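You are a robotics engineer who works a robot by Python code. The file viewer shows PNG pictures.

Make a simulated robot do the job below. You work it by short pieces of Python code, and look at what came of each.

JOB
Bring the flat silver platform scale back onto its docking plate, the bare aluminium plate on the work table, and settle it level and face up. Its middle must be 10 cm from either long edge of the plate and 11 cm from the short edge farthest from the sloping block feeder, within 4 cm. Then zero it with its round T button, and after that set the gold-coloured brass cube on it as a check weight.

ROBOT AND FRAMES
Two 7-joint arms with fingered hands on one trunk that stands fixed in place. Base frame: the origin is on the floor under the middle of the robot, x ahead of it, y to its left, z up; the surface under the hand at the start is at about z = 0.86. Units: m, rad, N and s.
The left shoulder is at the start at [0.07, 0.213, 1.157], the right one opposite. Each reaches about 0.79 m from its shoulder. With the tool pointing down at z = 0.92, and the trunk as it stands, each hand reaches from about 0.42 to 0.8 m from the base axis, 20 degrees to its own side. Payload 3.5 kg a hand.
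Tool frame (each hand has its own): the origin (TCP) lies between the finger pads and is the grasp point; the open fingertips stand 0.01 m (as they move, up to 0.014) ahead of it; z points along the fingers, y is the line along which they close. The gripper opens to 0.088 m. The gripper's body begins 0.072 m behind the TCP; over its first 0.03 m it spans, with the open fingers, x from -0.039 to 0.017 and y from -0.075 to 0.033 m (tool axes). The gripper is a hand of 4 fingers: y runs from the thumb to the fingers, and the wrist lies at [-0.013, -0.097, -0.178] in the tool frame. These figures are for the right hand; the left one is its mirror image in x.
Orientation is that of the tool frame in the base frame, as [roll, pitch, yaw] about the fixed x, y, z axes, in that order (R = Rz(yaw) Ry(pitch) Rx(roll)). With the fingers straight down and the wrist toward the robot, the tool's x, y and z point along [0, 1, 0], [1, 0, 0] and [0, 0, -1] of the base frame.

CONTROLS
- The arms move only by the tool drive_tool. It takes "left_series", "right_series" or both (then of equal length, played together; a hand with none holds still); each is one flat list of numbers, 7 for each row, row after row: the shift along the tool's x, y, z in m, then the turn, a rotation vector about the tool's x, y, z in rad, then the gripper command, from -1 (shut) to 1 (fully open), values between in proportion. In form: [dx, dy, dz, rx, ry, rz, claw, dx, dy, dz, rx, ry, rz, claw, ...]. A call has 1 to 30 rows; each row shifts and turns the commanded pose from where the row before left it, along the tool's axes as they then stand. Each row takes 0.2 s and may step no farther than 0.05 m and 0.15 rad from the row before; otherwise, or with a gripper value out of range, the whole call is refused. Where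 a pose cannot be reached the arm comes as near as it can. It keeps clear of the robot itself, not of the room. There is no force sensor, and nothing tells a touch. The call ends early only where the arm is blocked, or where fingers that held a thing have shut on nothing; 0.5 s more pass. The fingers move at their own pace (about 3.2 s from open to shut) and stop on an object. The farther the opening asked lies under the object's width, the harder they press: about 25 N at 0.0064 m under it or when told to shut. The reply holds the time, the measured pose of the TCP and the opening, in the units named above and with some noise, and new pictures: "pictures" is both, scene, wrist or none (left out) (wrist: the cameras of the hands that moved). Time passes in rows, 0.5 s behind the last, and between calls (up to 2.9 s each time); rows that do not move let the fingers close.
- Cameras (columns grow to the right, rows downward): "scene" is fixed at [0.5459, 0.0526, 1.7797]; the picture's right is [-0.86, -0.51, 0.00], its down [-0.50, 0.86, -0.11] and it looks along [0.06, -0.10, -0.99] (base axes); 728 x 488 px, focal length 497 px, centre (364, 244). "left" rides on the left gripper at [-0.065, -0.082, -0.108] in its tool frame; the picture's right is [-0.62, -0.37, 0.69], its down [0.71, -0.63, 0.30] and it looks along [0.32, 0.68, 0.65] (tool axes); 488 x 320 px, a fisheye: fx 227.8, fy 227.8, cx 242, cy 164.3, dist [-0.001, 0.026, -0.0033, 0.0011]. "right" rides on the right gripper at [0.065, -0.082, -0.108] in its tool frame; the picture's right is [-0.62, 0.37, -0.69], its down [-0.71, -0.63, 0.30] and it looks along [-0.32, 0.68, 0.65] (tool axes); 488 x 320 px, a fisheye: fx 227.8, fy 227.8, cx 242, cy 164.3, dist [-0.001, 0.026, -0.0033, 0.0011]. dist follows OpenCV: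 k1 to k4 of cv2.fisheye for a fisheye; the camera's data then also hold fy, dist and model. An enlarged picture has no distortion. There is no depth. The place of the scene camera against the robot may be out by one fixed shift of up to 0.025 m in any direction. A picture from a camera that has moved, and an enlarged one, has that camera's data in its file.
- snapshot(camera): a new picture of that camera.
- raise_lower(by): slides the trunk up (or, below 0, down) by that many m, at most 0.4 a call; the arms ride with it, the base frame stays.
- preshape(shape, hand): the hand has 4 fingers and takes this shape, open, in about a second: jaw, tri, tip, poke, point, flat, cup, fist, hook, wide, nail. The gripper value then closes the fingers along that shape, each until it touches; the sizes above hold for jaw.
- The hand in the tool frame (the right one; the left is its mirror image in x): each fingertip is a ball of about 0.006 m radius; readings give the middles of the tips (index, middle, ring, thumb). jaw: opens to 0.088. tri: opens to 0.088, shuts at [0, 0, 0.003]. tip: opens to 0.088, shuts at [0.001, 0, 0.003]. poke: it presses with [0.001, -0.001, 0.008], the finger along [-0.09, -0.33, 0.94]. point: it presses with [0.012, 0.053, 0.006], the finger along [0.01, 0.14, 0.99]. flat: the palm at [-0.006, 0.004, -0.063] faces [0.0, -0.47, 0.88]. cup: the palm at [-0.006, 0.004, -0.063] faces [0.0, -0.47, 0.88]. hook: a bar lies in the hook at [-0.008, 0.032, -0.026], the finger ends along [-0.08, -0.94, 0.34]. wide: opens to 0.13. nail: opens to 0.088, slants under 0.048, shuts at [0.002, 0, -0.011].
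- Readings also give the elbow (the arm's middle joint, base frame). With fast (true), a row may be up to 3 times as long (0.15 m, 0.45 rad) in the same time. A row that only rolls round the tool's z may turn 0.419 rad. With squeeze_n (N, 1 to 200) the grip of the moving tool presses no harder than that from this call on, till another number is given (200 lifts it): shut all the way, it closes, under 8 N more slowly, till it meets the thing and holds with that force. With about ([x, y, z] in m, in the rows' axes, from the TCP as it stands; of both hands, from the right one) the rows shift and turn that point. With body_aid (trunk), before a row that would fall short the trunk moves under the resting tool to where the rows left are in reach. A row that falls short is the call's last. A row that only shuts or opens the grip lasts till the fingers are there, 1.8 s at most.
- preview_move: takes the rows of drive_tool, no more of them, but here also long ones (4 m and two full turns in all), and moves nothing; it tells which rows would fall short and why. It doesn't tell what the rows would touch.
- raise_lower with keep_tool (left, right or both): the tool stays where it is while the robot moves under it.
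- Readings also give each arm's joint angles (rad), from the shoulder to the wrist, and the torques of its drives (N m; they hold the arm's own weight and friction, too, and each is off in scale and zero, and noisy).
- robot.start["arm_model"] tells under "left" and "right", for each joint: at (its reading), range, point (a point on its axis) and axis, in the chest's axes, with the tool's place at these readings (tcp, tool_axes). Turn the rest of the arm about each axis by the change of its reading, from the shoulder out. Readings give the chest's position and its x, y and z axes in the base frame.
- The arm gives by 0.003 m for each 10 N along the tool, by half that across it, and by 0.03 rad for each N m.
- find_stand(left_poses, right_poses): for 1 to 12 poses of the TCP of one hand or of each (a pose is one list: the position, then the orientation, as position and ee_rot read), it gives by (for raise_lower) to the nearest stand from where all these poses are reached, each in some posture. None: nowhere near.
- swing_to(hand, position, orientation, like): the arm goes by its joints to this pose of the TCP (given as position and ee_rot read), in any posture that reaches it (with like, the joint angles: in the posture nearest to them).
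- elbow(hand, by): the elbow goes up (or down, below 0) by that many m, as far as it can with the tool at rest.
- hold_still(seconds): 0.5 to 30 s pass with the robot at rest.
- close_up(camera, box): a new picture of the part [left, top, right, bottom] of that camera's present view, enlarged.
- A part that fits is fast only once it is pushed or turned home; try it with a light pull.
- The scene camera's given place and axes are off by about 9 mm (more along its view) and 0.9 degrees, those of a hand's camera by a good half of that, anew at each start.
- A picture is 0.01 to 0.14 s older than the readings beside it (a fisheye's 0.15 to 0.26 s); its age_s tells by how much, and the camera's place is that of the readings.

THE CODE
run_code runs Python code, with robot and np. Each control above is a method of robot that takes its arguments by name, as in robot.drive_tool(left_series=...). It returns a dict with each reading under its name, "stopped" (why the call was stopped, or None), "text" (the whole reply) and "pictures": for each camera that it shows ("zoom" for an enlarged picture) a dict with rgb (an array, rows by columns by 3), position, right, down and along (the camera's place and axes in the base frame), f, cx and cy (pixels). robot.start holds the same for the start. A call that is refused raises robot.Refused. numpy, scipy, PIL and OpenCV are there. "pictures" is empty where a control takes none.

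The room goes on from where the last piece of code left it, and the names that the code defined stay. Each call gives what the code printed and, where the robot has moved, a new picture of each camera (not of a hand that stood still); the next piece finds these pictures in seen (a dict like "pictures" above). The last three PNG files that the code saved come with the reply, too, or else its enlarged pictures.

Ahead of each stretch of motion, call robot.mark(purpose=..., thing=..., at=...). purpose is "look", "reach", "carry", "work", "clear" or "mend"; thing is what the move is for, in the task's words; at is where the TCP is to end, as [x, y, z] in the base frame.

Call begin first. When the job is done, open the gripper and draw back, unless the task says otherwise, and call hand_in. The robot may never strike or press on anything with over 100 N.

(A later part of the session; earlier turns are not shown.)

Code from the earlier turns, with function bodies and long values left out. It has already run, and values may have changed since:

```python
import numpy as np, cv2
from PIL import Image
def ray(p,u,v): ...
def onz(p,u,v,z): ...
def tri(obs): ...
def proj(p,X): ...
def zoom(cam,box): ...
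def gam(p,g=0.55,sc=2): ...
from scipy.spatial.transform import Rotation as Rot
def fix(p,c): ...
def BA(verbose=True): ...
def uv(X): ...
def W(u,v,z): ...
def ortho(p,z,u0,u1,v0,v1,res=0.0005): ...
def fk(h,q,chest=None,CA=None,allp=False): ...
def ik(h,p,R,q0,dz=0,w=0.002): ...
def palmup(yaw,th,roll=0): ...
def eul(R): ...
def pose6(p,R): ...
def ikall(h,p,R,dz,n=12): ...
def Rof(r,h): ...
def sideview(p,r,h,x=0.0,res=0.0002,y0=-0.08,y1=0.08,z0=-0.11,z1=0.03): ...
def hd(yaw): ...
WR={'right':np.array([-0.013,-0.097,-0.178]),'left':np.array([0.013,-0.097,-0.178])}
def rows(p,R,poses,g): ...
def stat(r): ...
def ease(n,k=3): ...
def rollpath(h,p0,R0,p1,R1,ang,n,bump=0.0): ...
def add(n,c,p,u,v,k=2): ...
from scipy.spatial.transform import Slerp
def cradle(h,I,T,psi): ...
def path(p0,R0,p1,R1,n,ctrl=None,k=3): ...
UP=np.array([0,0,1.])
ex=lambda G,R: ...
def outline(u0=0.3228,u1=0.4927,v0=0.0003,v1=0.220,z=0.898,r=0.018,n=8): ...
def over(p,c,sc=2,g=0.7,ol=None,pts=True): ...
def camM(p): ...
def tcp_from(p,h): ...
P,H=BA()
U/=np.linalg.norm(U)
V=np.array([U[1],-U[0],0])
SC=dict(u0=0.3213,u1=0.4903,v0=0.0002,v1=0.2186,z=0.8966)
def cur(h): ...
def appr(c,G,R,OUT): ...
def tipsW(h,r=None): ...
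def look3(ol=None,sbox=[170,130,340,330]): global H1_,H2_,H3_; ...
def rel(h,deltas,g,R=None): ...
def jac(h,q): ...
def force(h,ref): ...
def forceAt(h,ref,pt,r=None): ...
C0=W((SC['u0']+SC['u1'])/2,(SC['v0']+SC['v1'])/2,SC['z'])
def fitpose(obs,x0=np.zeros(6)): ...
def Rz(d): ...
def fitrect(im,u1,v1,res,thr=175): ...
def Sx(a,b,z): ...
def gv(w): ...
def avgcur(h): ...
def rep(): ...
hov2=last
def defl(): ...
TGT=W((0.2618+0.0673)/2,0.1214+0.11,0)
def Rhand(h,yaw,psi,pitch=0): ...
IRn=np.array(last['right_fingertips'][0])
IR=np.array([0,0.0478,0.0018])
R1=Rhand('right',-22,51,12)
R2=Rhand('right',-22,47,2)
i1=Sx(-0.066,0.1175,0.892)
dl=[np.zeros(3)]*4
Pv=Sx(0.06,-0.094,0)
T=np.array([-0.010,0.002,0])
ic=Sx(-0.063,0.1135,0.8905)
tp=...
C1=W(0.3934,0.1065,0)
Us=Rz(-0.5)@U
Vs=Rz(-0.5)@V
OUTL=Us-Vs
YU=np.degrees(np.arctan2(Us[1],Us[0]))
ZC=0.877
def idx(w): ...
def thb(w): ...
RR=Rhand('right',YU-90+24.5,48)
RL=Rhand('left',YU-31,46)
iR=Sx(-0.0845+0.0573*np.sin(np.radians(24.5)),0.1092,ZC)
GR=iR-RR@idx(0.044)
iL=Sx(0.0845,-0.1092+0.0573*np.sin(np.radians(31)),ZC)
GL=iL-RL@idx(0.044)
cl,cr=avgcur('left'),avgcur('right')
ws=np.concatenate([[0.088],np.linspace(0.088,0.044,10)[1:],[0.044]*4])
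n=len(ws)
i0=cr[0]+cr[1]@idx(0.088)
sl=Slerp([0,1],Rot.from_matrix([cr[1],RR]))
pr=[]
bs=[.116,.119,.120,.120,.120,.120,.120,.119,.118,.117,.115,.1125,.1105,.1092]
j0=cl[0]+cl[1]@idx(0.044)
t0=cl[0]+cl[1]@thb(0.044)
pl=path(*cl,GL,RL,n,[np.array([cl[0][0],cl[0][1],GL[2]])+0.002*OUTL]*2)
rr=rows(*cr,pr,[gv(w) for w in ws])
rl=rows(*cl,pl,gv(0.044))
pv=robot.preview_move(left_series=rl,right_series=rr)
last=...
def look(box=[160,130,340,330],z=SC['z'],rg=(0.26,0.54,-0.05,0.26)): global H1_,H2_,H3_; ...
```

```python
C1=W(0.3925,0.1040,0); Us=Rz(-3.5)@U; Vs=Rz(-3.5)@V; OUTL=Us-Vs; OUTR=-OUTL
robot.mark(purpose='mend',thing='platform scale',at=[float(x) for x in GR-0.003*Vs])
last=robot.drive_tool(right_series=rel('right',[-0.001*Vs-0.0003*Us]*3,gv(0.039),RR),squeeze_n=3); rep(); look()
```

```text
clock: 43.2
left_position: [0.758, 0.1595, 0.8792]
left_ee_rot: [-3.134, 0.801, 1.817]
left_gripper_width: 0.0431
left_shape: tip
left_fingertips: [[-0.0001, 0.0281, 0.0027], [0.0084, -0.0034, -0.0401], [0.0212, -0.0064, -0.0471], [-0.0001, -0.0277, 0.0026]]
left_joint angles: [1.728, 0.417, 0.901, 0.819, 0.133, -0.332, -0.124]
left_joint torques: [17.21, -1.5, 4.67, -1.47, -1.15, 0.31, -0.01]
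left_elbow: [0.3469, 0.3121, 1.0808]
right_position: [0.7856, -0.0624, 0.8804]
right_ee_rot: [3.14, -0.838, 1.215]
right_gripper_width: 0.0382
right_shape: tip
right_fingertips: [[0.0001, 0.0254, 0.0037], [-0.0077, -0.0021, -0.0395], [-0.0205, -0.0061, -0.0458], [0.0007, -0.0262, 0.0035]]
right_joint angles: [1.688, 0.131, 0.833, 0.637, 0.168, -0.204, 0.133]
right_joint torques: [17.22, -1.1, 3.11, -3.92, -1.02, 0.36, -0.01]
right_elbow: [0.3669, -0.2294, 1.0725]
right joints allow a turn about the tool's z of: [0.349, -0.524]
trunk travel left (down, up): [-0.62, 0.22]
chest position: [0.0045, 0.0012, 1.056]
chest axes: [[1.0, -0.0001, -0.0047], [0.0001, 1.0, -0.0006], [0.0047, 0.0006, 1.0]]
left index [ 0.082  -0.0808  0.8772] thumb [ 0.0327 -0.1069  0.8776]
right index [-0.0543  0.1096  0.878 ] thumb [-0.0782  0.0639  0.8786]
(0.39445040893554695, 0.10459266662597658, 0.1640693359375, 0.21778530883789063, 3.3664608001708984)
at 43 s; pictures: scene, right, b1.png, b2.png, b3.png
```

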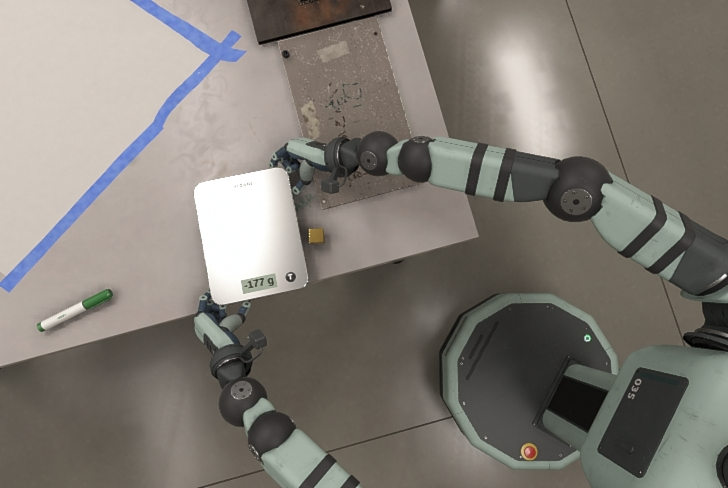

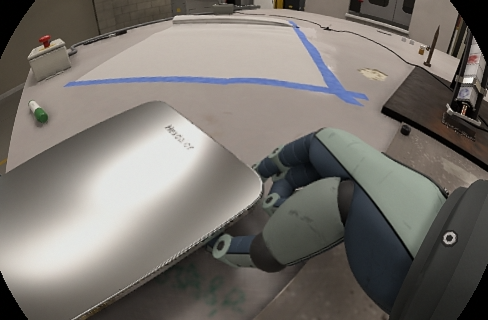

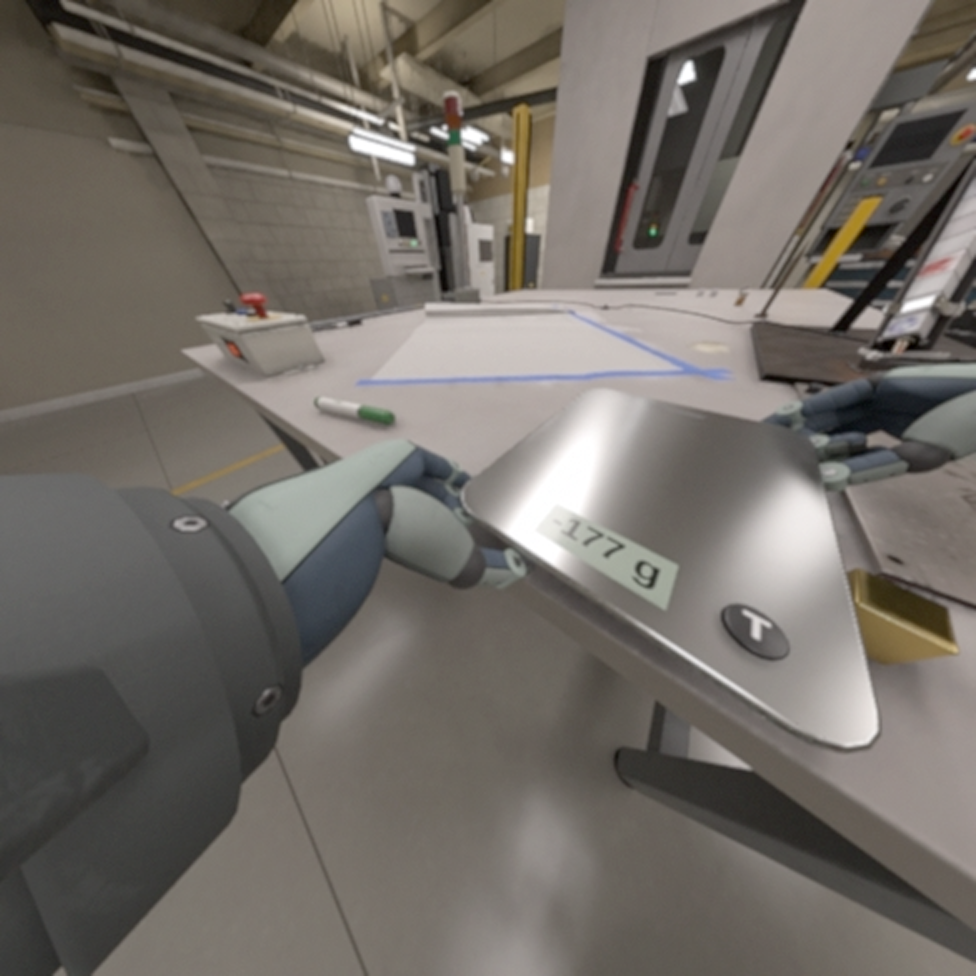

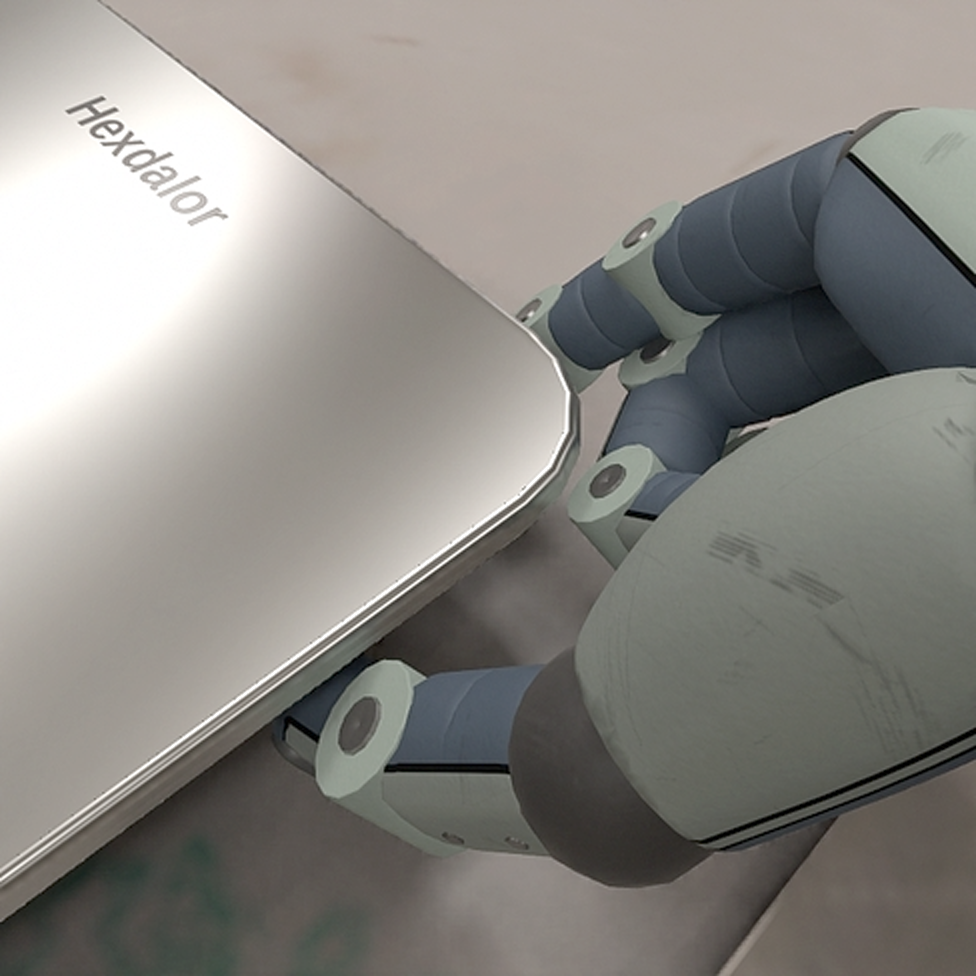

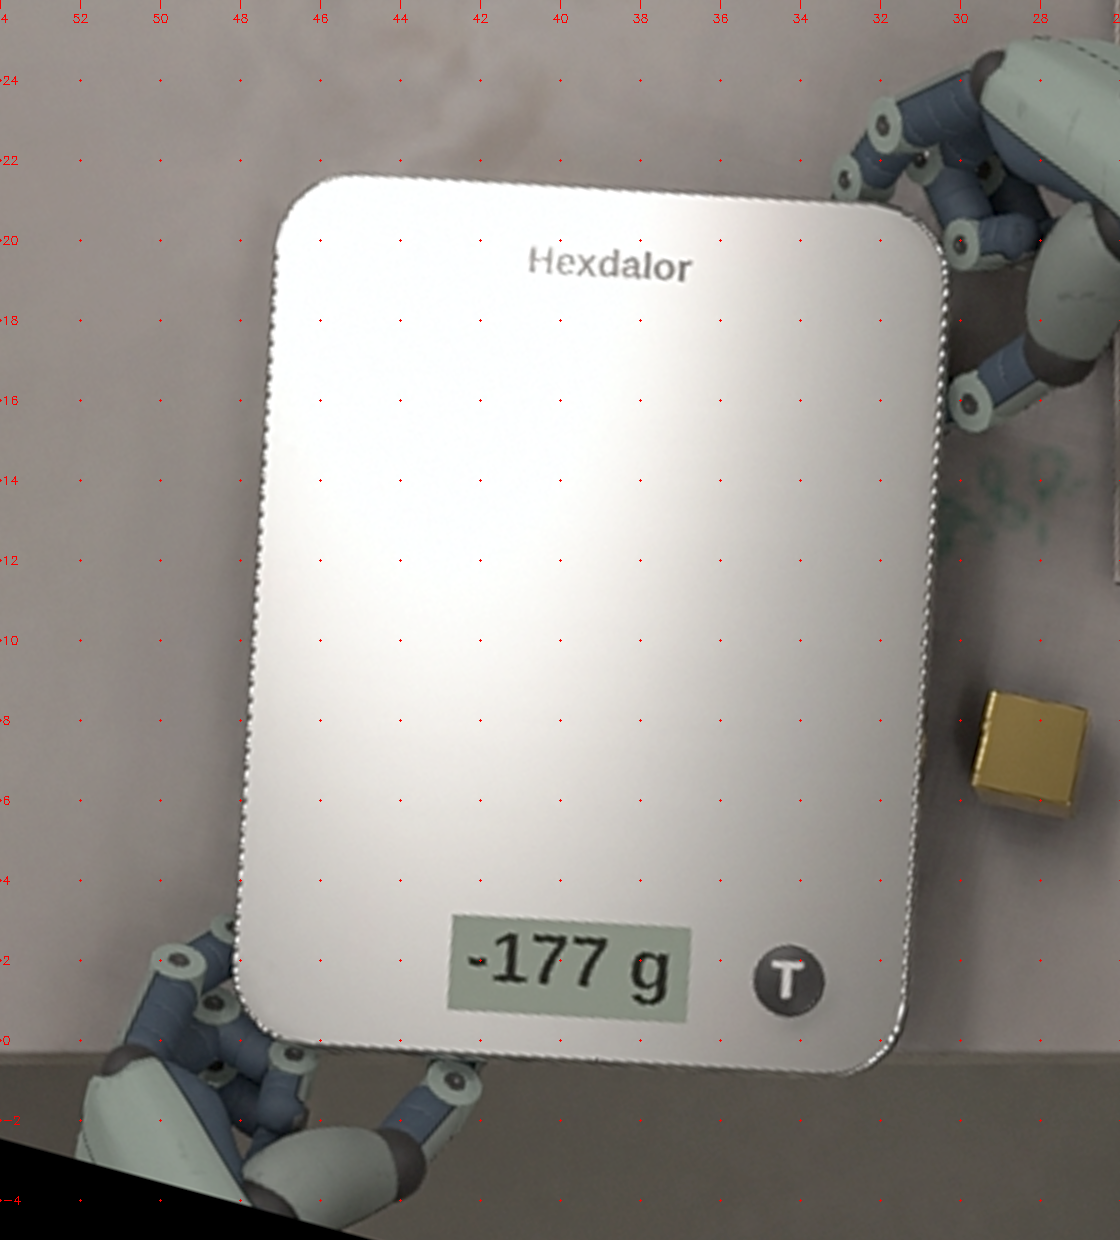

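```python
SHIFT=TGT-C1
robot.mark(purpose='carry',thing='platform scale',at=[float(x) for x in GR+SHIFT-0.008*UP])
dz=[0.001,0.002,0.003,0.004,0.005,0.004,0.003]
dl=[k*UP for k in dz]; dr=[k*UP for k in dz]; dr[0]=dr[0]-0.001*Vs-0.001*UP; dr[1]=dr[1]-0.0005*Vs
last=robot.drive_tool(left_series=rel('left',dl,gv(0.044),RL),right_series=rel('right',dr,gv(0.039),RR),squeeze_n=3)
rep(); look(z=SC['z']+0.02)
```

```text
clock: 45.2
left_position: [0.7569, 0.1602, 0.8995]
left_ee_rot: [-3.131, 0.801, 1.82]
left_gripper_width: 0.0451
left_shape: tip
left_fingertips: [[0.0009, 0.0294, 0.0037], [0.0078, -0.0021, -0.04], [0.0212, -0.0064, -0.0471], [0.0005, -0.0291, 0.0028]]
left_joint angles: [1.778, 0.424, 0.895, 0.841, 0.162, -0.344, -0.11]
left_joint torques: [17.62, -2.85, 6.18, -1.46, -1.85, 0.03, 0.06]
left_elbow: [0.3431, 0.3141, 1.0933]
right_position: [0.7833, -0.0614, 0.899]
right_ee_rot: [-3.14, -0.838, 1.213]
right_gripper_width: 0.0393
right_shape: tip
right_fingertips: [[0.0005, 0.026, 0.0034], [-0.0084, -0.0029, -0.0403], [-0.0205, -0.0061, -0.0458], [-0.0012, -0.0263, 0.0019]]
right_joint angles: [1.742, 0.145, 0.836, 0.686, 0.195, -0.204, 0.143]
right_joint torques: [19.22, -1.75, 4.53, -3.93, -1.84, 0.35, 0.11]
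right_elbow: [0.3666, -0.2335, 1.0877]
left joints allow a turn about the tool's z of: [0.524, -0.524]
right joints allow a turn about the tool's z of: [0.349, -0.524]
trunk travel left (down, up): [-0.62, 0.22]
chest position: [0.0053, 0.0012, 1.056]
chest axes: [[1.0, 0.0, -0.0055], [0.0, 1.0, -0.0005], [0.0055, 0.0005, 1.0]]
left index [ 0.0828 -0.0815  0.8961] thumb [ 0.0312 -0.109   0.8974]
right index [-0.055   0.1079  0.8971] thumb [-0.0815  0.0627  0.8969]
(0.3900256042480469, 0.10437638854980469, 0.16430491638183595, 0.21576882934570313, 3.1363582611083984)
at 45 s; pictures: scene, right, left, b1.png, b2.png, b3.png
```

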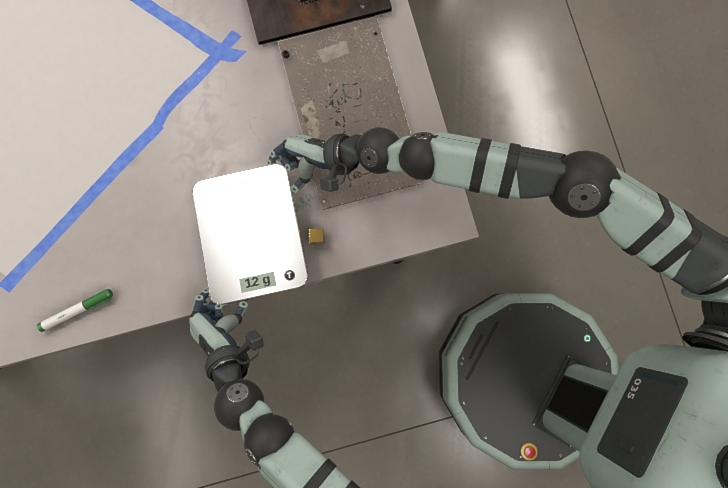

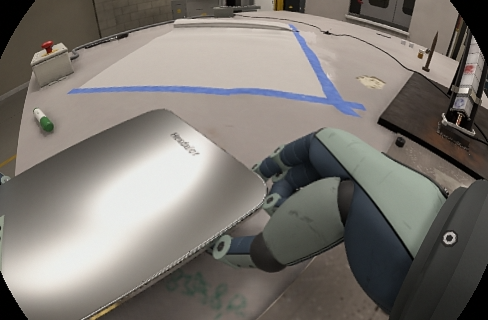

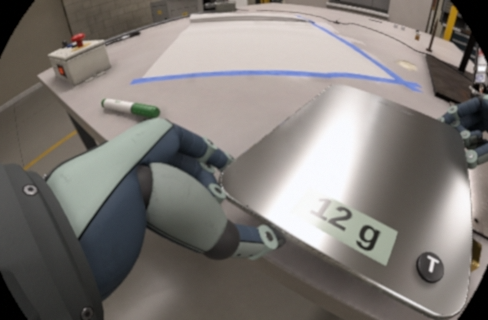

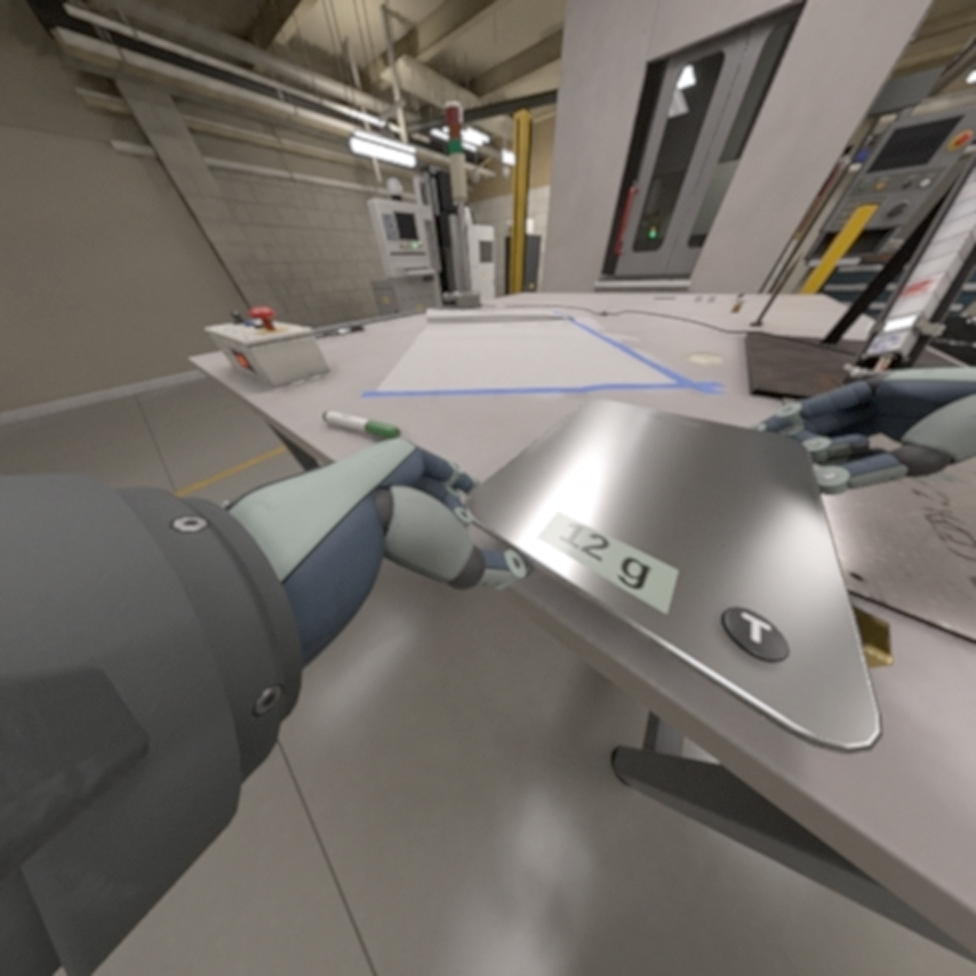

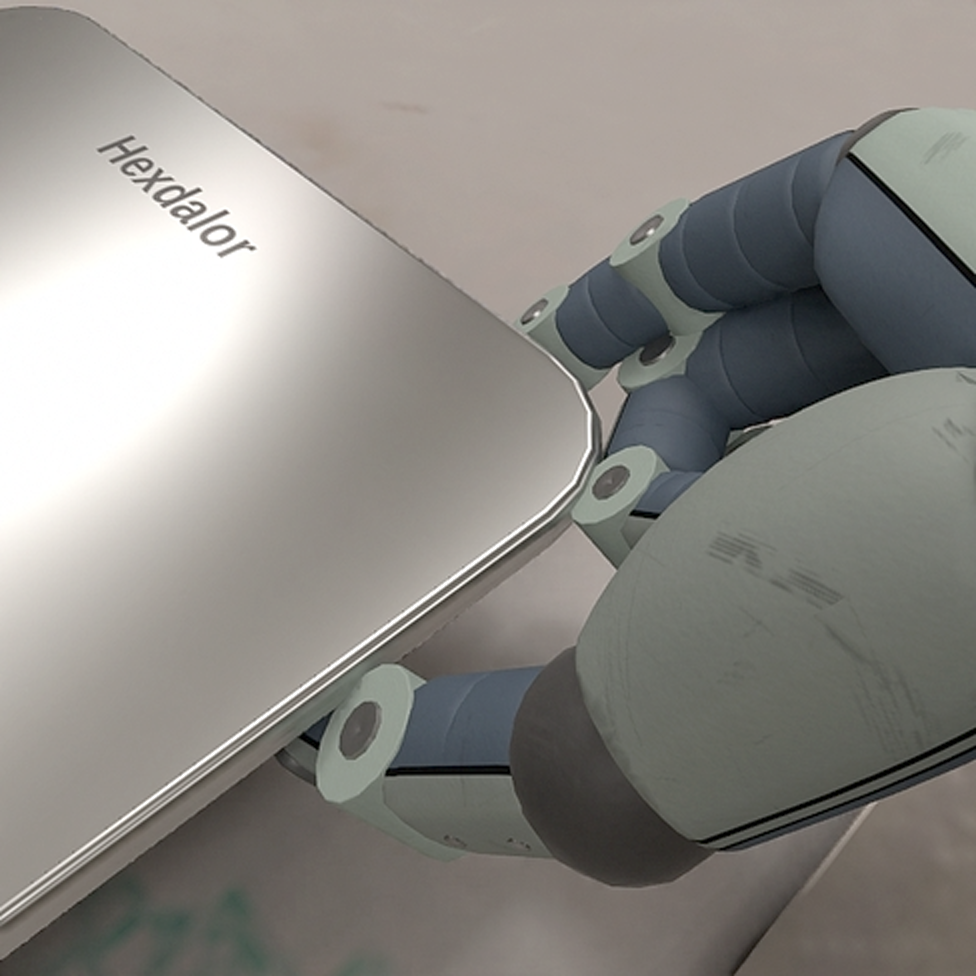

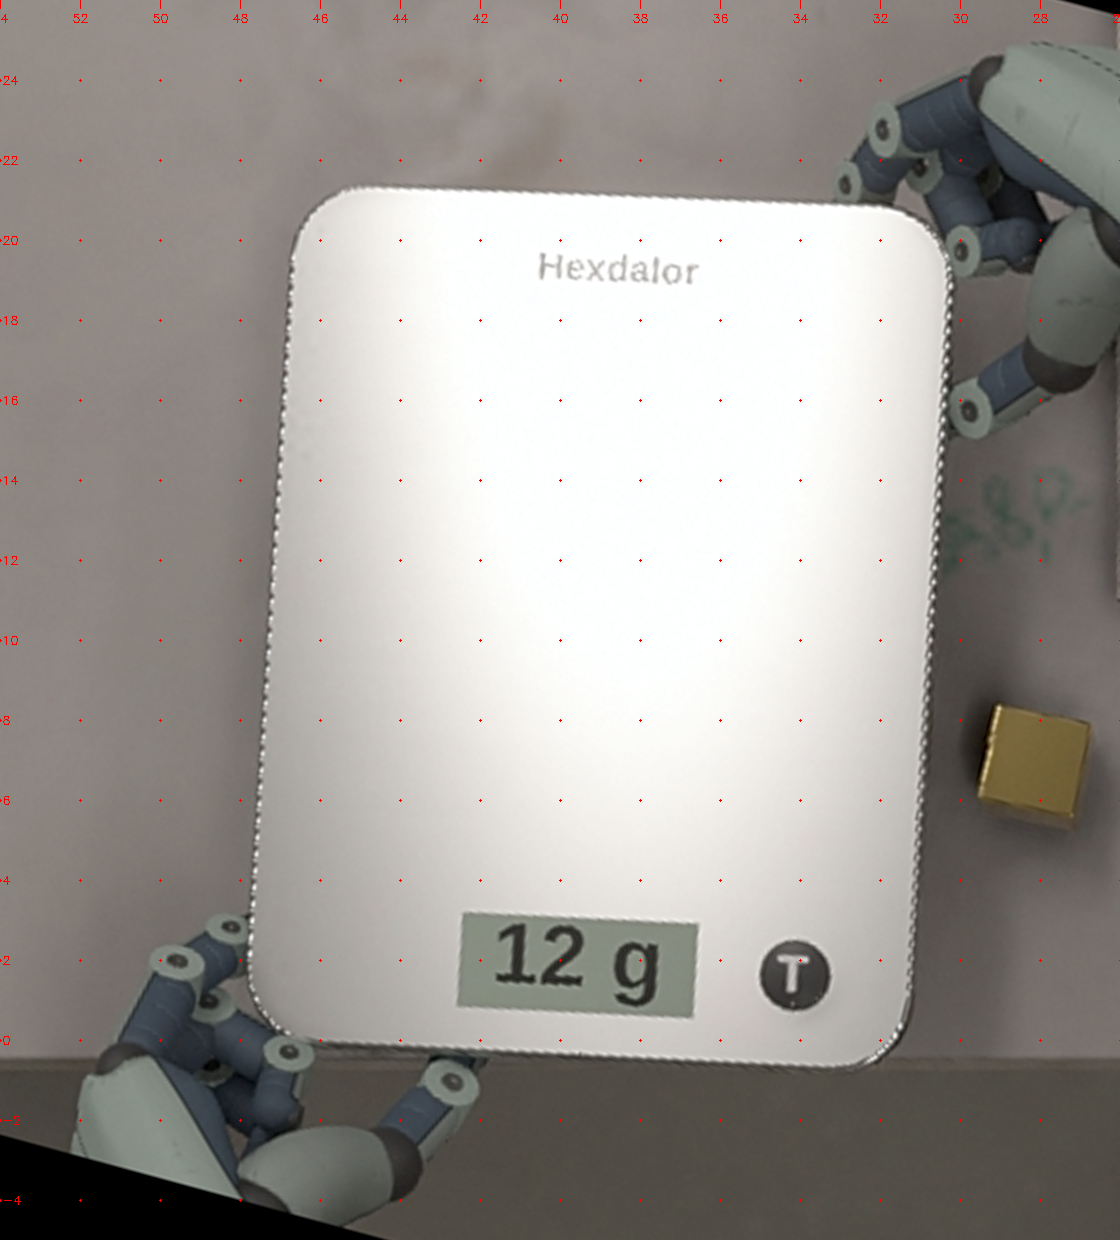

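```python
K1=zoom('left',[190,110,410,300]); K2=zoom('scene',[160,130,340,330]);K3=zoom('right',[160,110,330,280])
Image.fromarray(gam(K1,0.9,2)).save('b1.png');Image.fromarray(gam(K2,0.9,2)).save('b2.png');Image.fromarray(gam(K3,0.7,2)).save('b3.png')
print(forceAt('left',hov2,np.zeros(3)),forceAt('right',hov2,np.zeros(3)))
```

```text
(array([-2.43,  2.31,  2.09]), array([ 1.55, -0.28, -0.77,  0.44, -0.  ,  0.03,  0.06])) (array([ 2.23, -2.22,  2.51]), array([ 0.71, -0.1 , -0.94,  0.24, -0.04, -0.01,  0.09]))
at 45 s; pictures: b1.png, b2.png, b3.png
```

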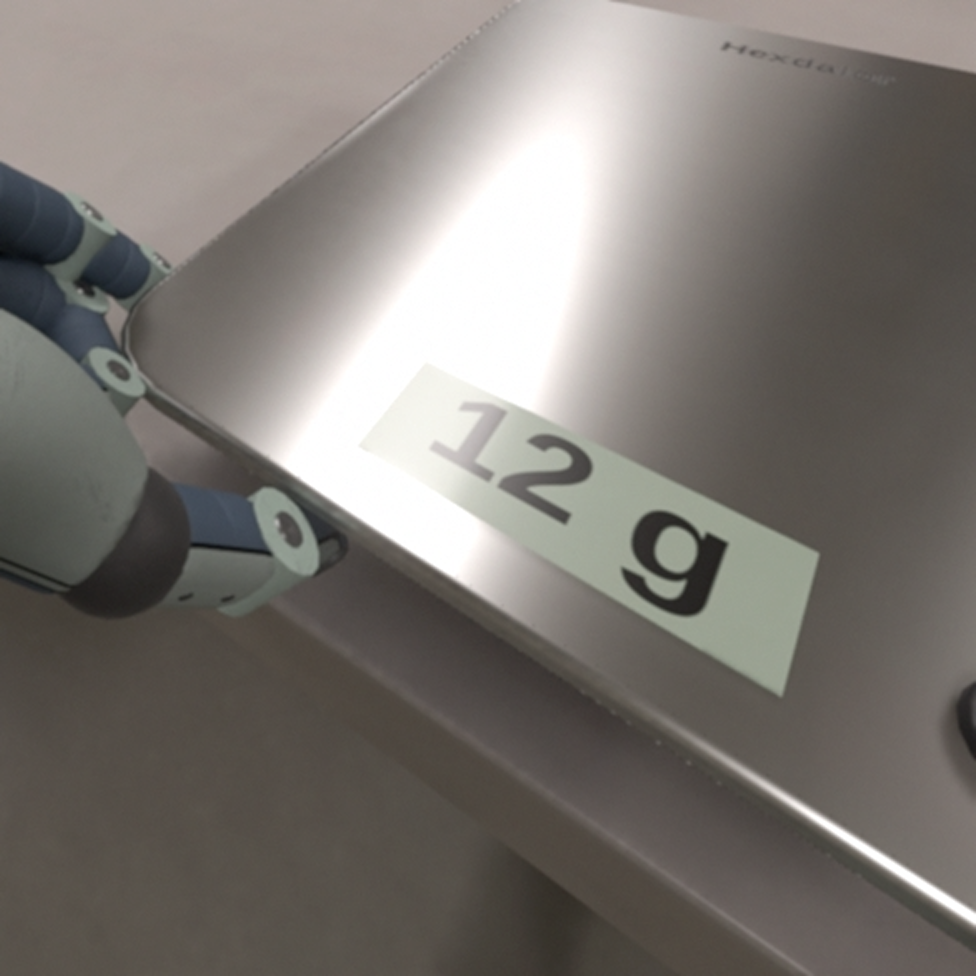

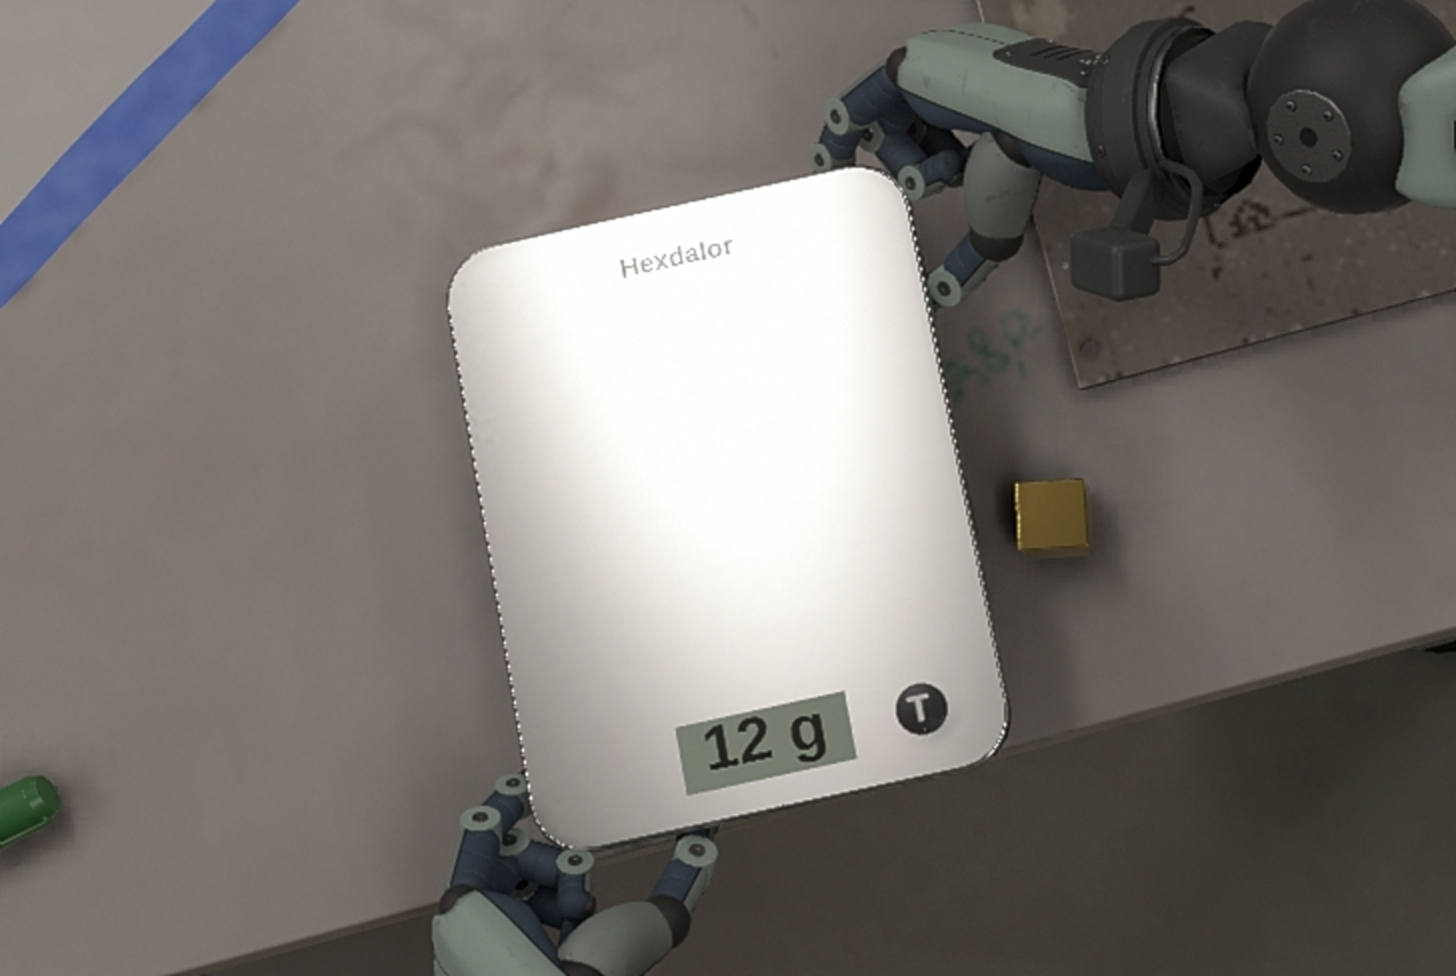

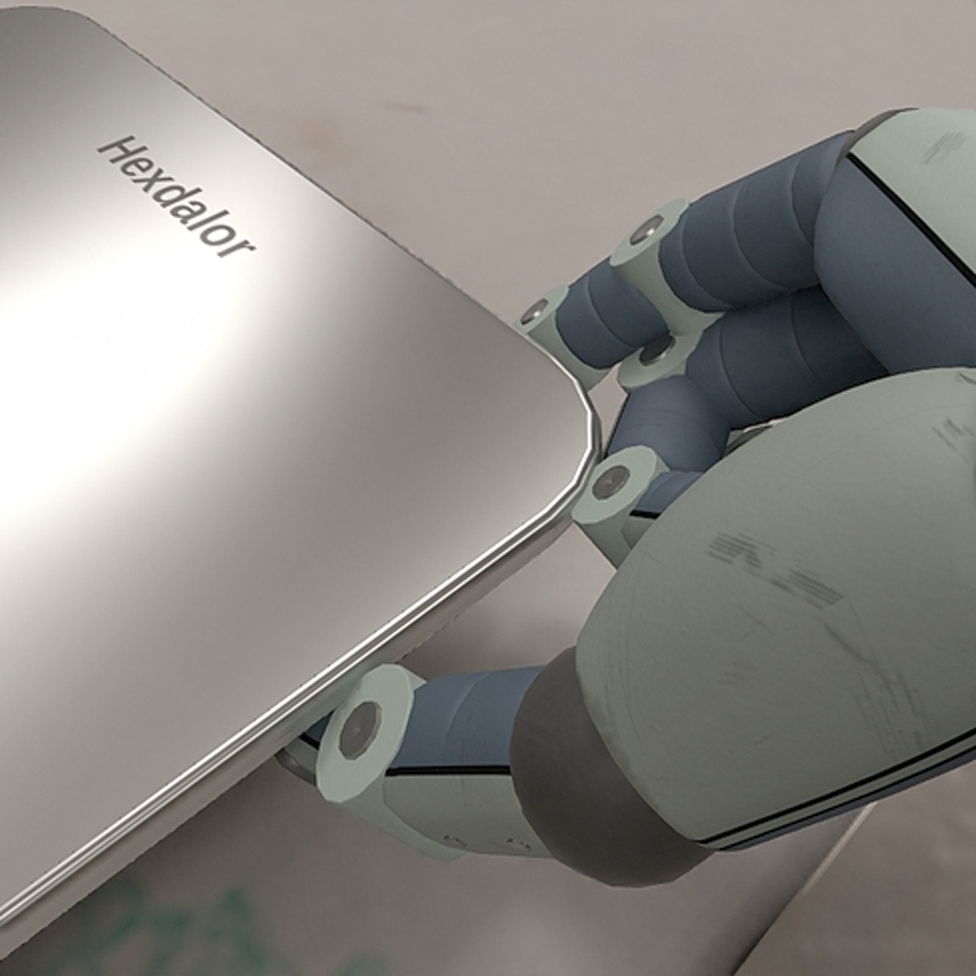

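```python
x=fitpose([('d1','l',K1,425,363),('d2','l',K1,819,553),('d3','l',K1,782,696),('d4','l',K1,358,446),('H','l',K1,720,51),('T','s',K2,920,708),('d1','s',K2,675,728),('d2','s',K2,845,692),('d3','s',K2,857,758),('d4','s',K2,687,795),('H','s',K2,623,278),('r','s',K2,733,240),('H','r',K3,97,151),('r','r',K3,257,248)])
Rs=Rot.from_rotvec(x[3:]).as_matrix()
for a in(W(SC['u1'],0.03,SC['z']),W(0.438,0,SC['z']),W(0.351,SC['v1'],SC['z']),W(SC['u0'],0.172,SC['z']),W(SC['u1'],SC['v1'],SC['z']),W(SC['u0'],0,SC['z'])): print(uv(Rs@(a-C0)+C0+x[:3]))
for h in('left','right'): print([uv(t) for t in tipsW(h)[[0,3]]])
Cn=C0+x[:3]; Cn[2]=0
cl=(np.array(last['left_position']),RL); cr=(np.array(last['right_position']),RR)
def carry(c,n=26,rot=3.0,zend=-0.008):
    out=[]; D=TGT-Cn
    for t in ease(n,5):
        t=min(t,1.); z=np.interp(t,[0,0.05,0.12,0.8,0.9,1],[0,0.008,0.012,0.012,0.005,zend])
        out.append((Cn+D*t+Rz(rot*t)@(c[0]-Cn)+z*UP,Rz(rot*t)@c[1]))
    return out
pl,pr=carry(cl),carry(cr)
cube=(P['c1']+P['c3'])/2
for p,R in pl[::2]:
    a=p+R@idx(0.044); b=p+R@thb(0.044); print(uv(a),uv(b),np.linalg.norm((a-cube)[:2]).round(3),np.linalg.norm((b-cube)[:2]).round(3))
rl=rows(*cl,pl,gv(0.044)); rr=rows(*cr,pr,gv(0.039)); print(stat(rl),stat(rr))
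print(robot.preview_move(left_series=rl,right_series=rr)['text'])
```

```text
centre [0.3908 0.1053 0.9122] rot about U,V,Z deg [ 1.5448 -3.1973 -3.2393] rms 1.394436089430304
[0.4796 0.0308 0.9094]
[ 0.4292 -0.002   0.9131]
[0.3299 0.2113 0.9125]
[0.303  0.1631 0.9154]
[0.4688 0.219  0.9046]
[ 0.3128 -0.0085  0.9197]
[array([0.4801, 0.0277, 0.8961]), array([ 0.4303, -0.0029,  0.8974])]
[array([0.331 , 0.2083, 0.8971]), array([0.3073, 0.1616, 0.8969])]
[0.4767 0.0283 0.8989] [ 0.4279 -0.0017  0.899 ] 0.2 0.164
[0.4662 0.0339 0.9057] [0.4174 0.0039 0.9058] 0.188 0.152
[0.4474 0.0438 0.9094] [0.3984 0.0141 0.9096] 0.168 0.131
[0.4264 0.0548 0.9094] [0.3773 0.0254 0.9096] 0.145 0.107
[0.4055 0.0659 0.9094] [0.3562 0.0366 0.9096] 0.123 0.083
[0.3845 0.0769 0.9094] [0.3351 0.0479 0.9096] 0.102 0.059
[0.3636 0.088  0.9094] [0.314  0.0592 0.9096] 0.082 0.035
[0.3426 0.099  0.9094] [0.2929 0.0705 0.9096] 0.065 0.011
[0.3217 0.1101 0.9094] [0.2719 0.0818 0.9096] 0.052 0.013
[0.3007 0.1211 0.9094] [0.2508 0.0931 0.9096] 0.049 0.037
[0.2798 0.1322 0.905 ] [0.2297 0.1044 0.9051] 0.057 0.061
[0.2609 0.1421 0.8965] [0.2107 0.1145 0.8966] 0.071 0.082
[0.2504 0.1477 0.8906] [0.2001 0.1202 0.8907] 0.079 0.094
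(26, np.float64(0.0125), np.float64(0.0024)) (26, np.float64(0.0123), np.float64(0.0024))
every row is in reach
left fingertips at the last pose, as now bent (base frame): [[0.71, -0.085, 0.891], [0.67, -0.06, 0.916], [0.663, -0.046, 0.911], [0.656, -0.101, 0.891]]
right fingertips at the last pose, as now bent (base frame): [[0.746, -0.315, 0.889], [0.707, -0.342, 0.913], [0.7, -0.353, 0.908], [0.696, -0.301, 0.89]]
at 45 s; pictures: scene
```

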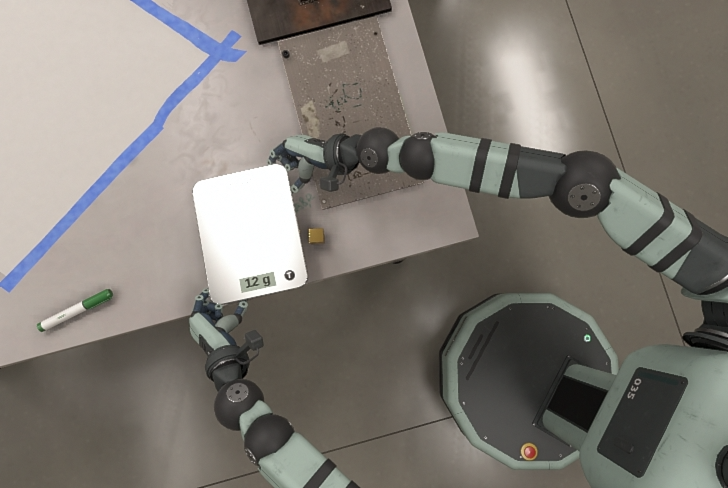

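```python
TGT0=TGT.copy(); TGT=TGT0+np.array([0,-0.006,0])
pl,pr=carry(cl),carry(cr)
pl=[(p-min(1,(k+1)/3)*0.0018*Us+min(1,(k+1)/3)*0.0005*Vs,R) for k,(p,R) in enumerate(pl)]
rl=rows(*cl,pl,gv(0.044)); rr=rows(*cr,pr,gv(0.039))
robot.mark(purpose='carry',thing='platform scale',at=[float(x) for x in pr[-1][0]-0.02*UP])
last=robot.drive_tool(left_series=rl,right_series=rr)
RL,RR=pl[-1][1],pr[-1][1]; C1=TGT.copy(); Us,Vs=U.copy(),V.copy()
rep(); look(box=[240,40,460,280],z=0.904,rg=(0.02,0.33,0.02,0.40))
```

```text
clock: 51.0
left_position: [0.6811, -0.1013, 0.8934]
left_ee_rot: [-3.137, 0.799, 1.863]
left_gripper_width: 0.0436
left_shape: tip
left_fingertips: [[-0.0001, 0.0278, 0.0041], [0.0078, -0.0021, -0.04], [0.0212, -0.0064, -0.0471], [0.0005, -0.0291, 0.0028]]
left_joint angles: [1.817, 0.051, 1.082, 1.154, 0.473, 0.234, 0.19]
left_joint torques: [16.68, -1.06, 7.11, -1.1, -1.83, 0.3, 0.0]
left_elbow: [0.3604, 0.2034, 1.1147]
right_position: [0.7191, -0.32, 0.8912]
right_ee_rot: [-3.14, -0.839, 1.258]
right_gripper_width: 0.0388
right_shape: tip
right_fingertips: [[-0.0001, 0.025, 0.003], [-0.0075, -0.0037, -0.0403], [-0.0205, -0.0061, -0.0458], [0.0007, -0.0274, 0.0025]]
right_joint angles: [1.843, 0.728, 0.695, 0.927, -0.068, -0.456, -0.091]
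right_joint torques: [16.52, -4.01, 5.83, -3.05, -1.88, 0.0, 0.11]
right_elbow: [0.3012, -0.394, 1.0984]
left joints allow a turn about the tool's z of: [1.396, -0.524]
right joints allow a turn about the tool's z of: [0.873, -0.524]
trunk travel left (down, up): [-0.62, 0.22]
chest position: [0.0057, -0.0024, 1.0554]
chest axes: [[1.0, 0.0, -0.005], [0.0, 1.0, 0.0017], [0.005, -0.0017, 1.0]]
left index [ 0.0799 -0.0782  0.8905] thumb [ 0.0306 -0.1066  0.8912]
right index [-0.0579  0.1084  0.8891] thumb [-0.0816  0.0617  0.8901]
(0.2987500038146973, 0.2746250152587891, 0.06249999237060547, 0.2507499694824219, 0.0)
at 51 s; pictures: scene, right, left, b1.png, b2.png, b3.png
```

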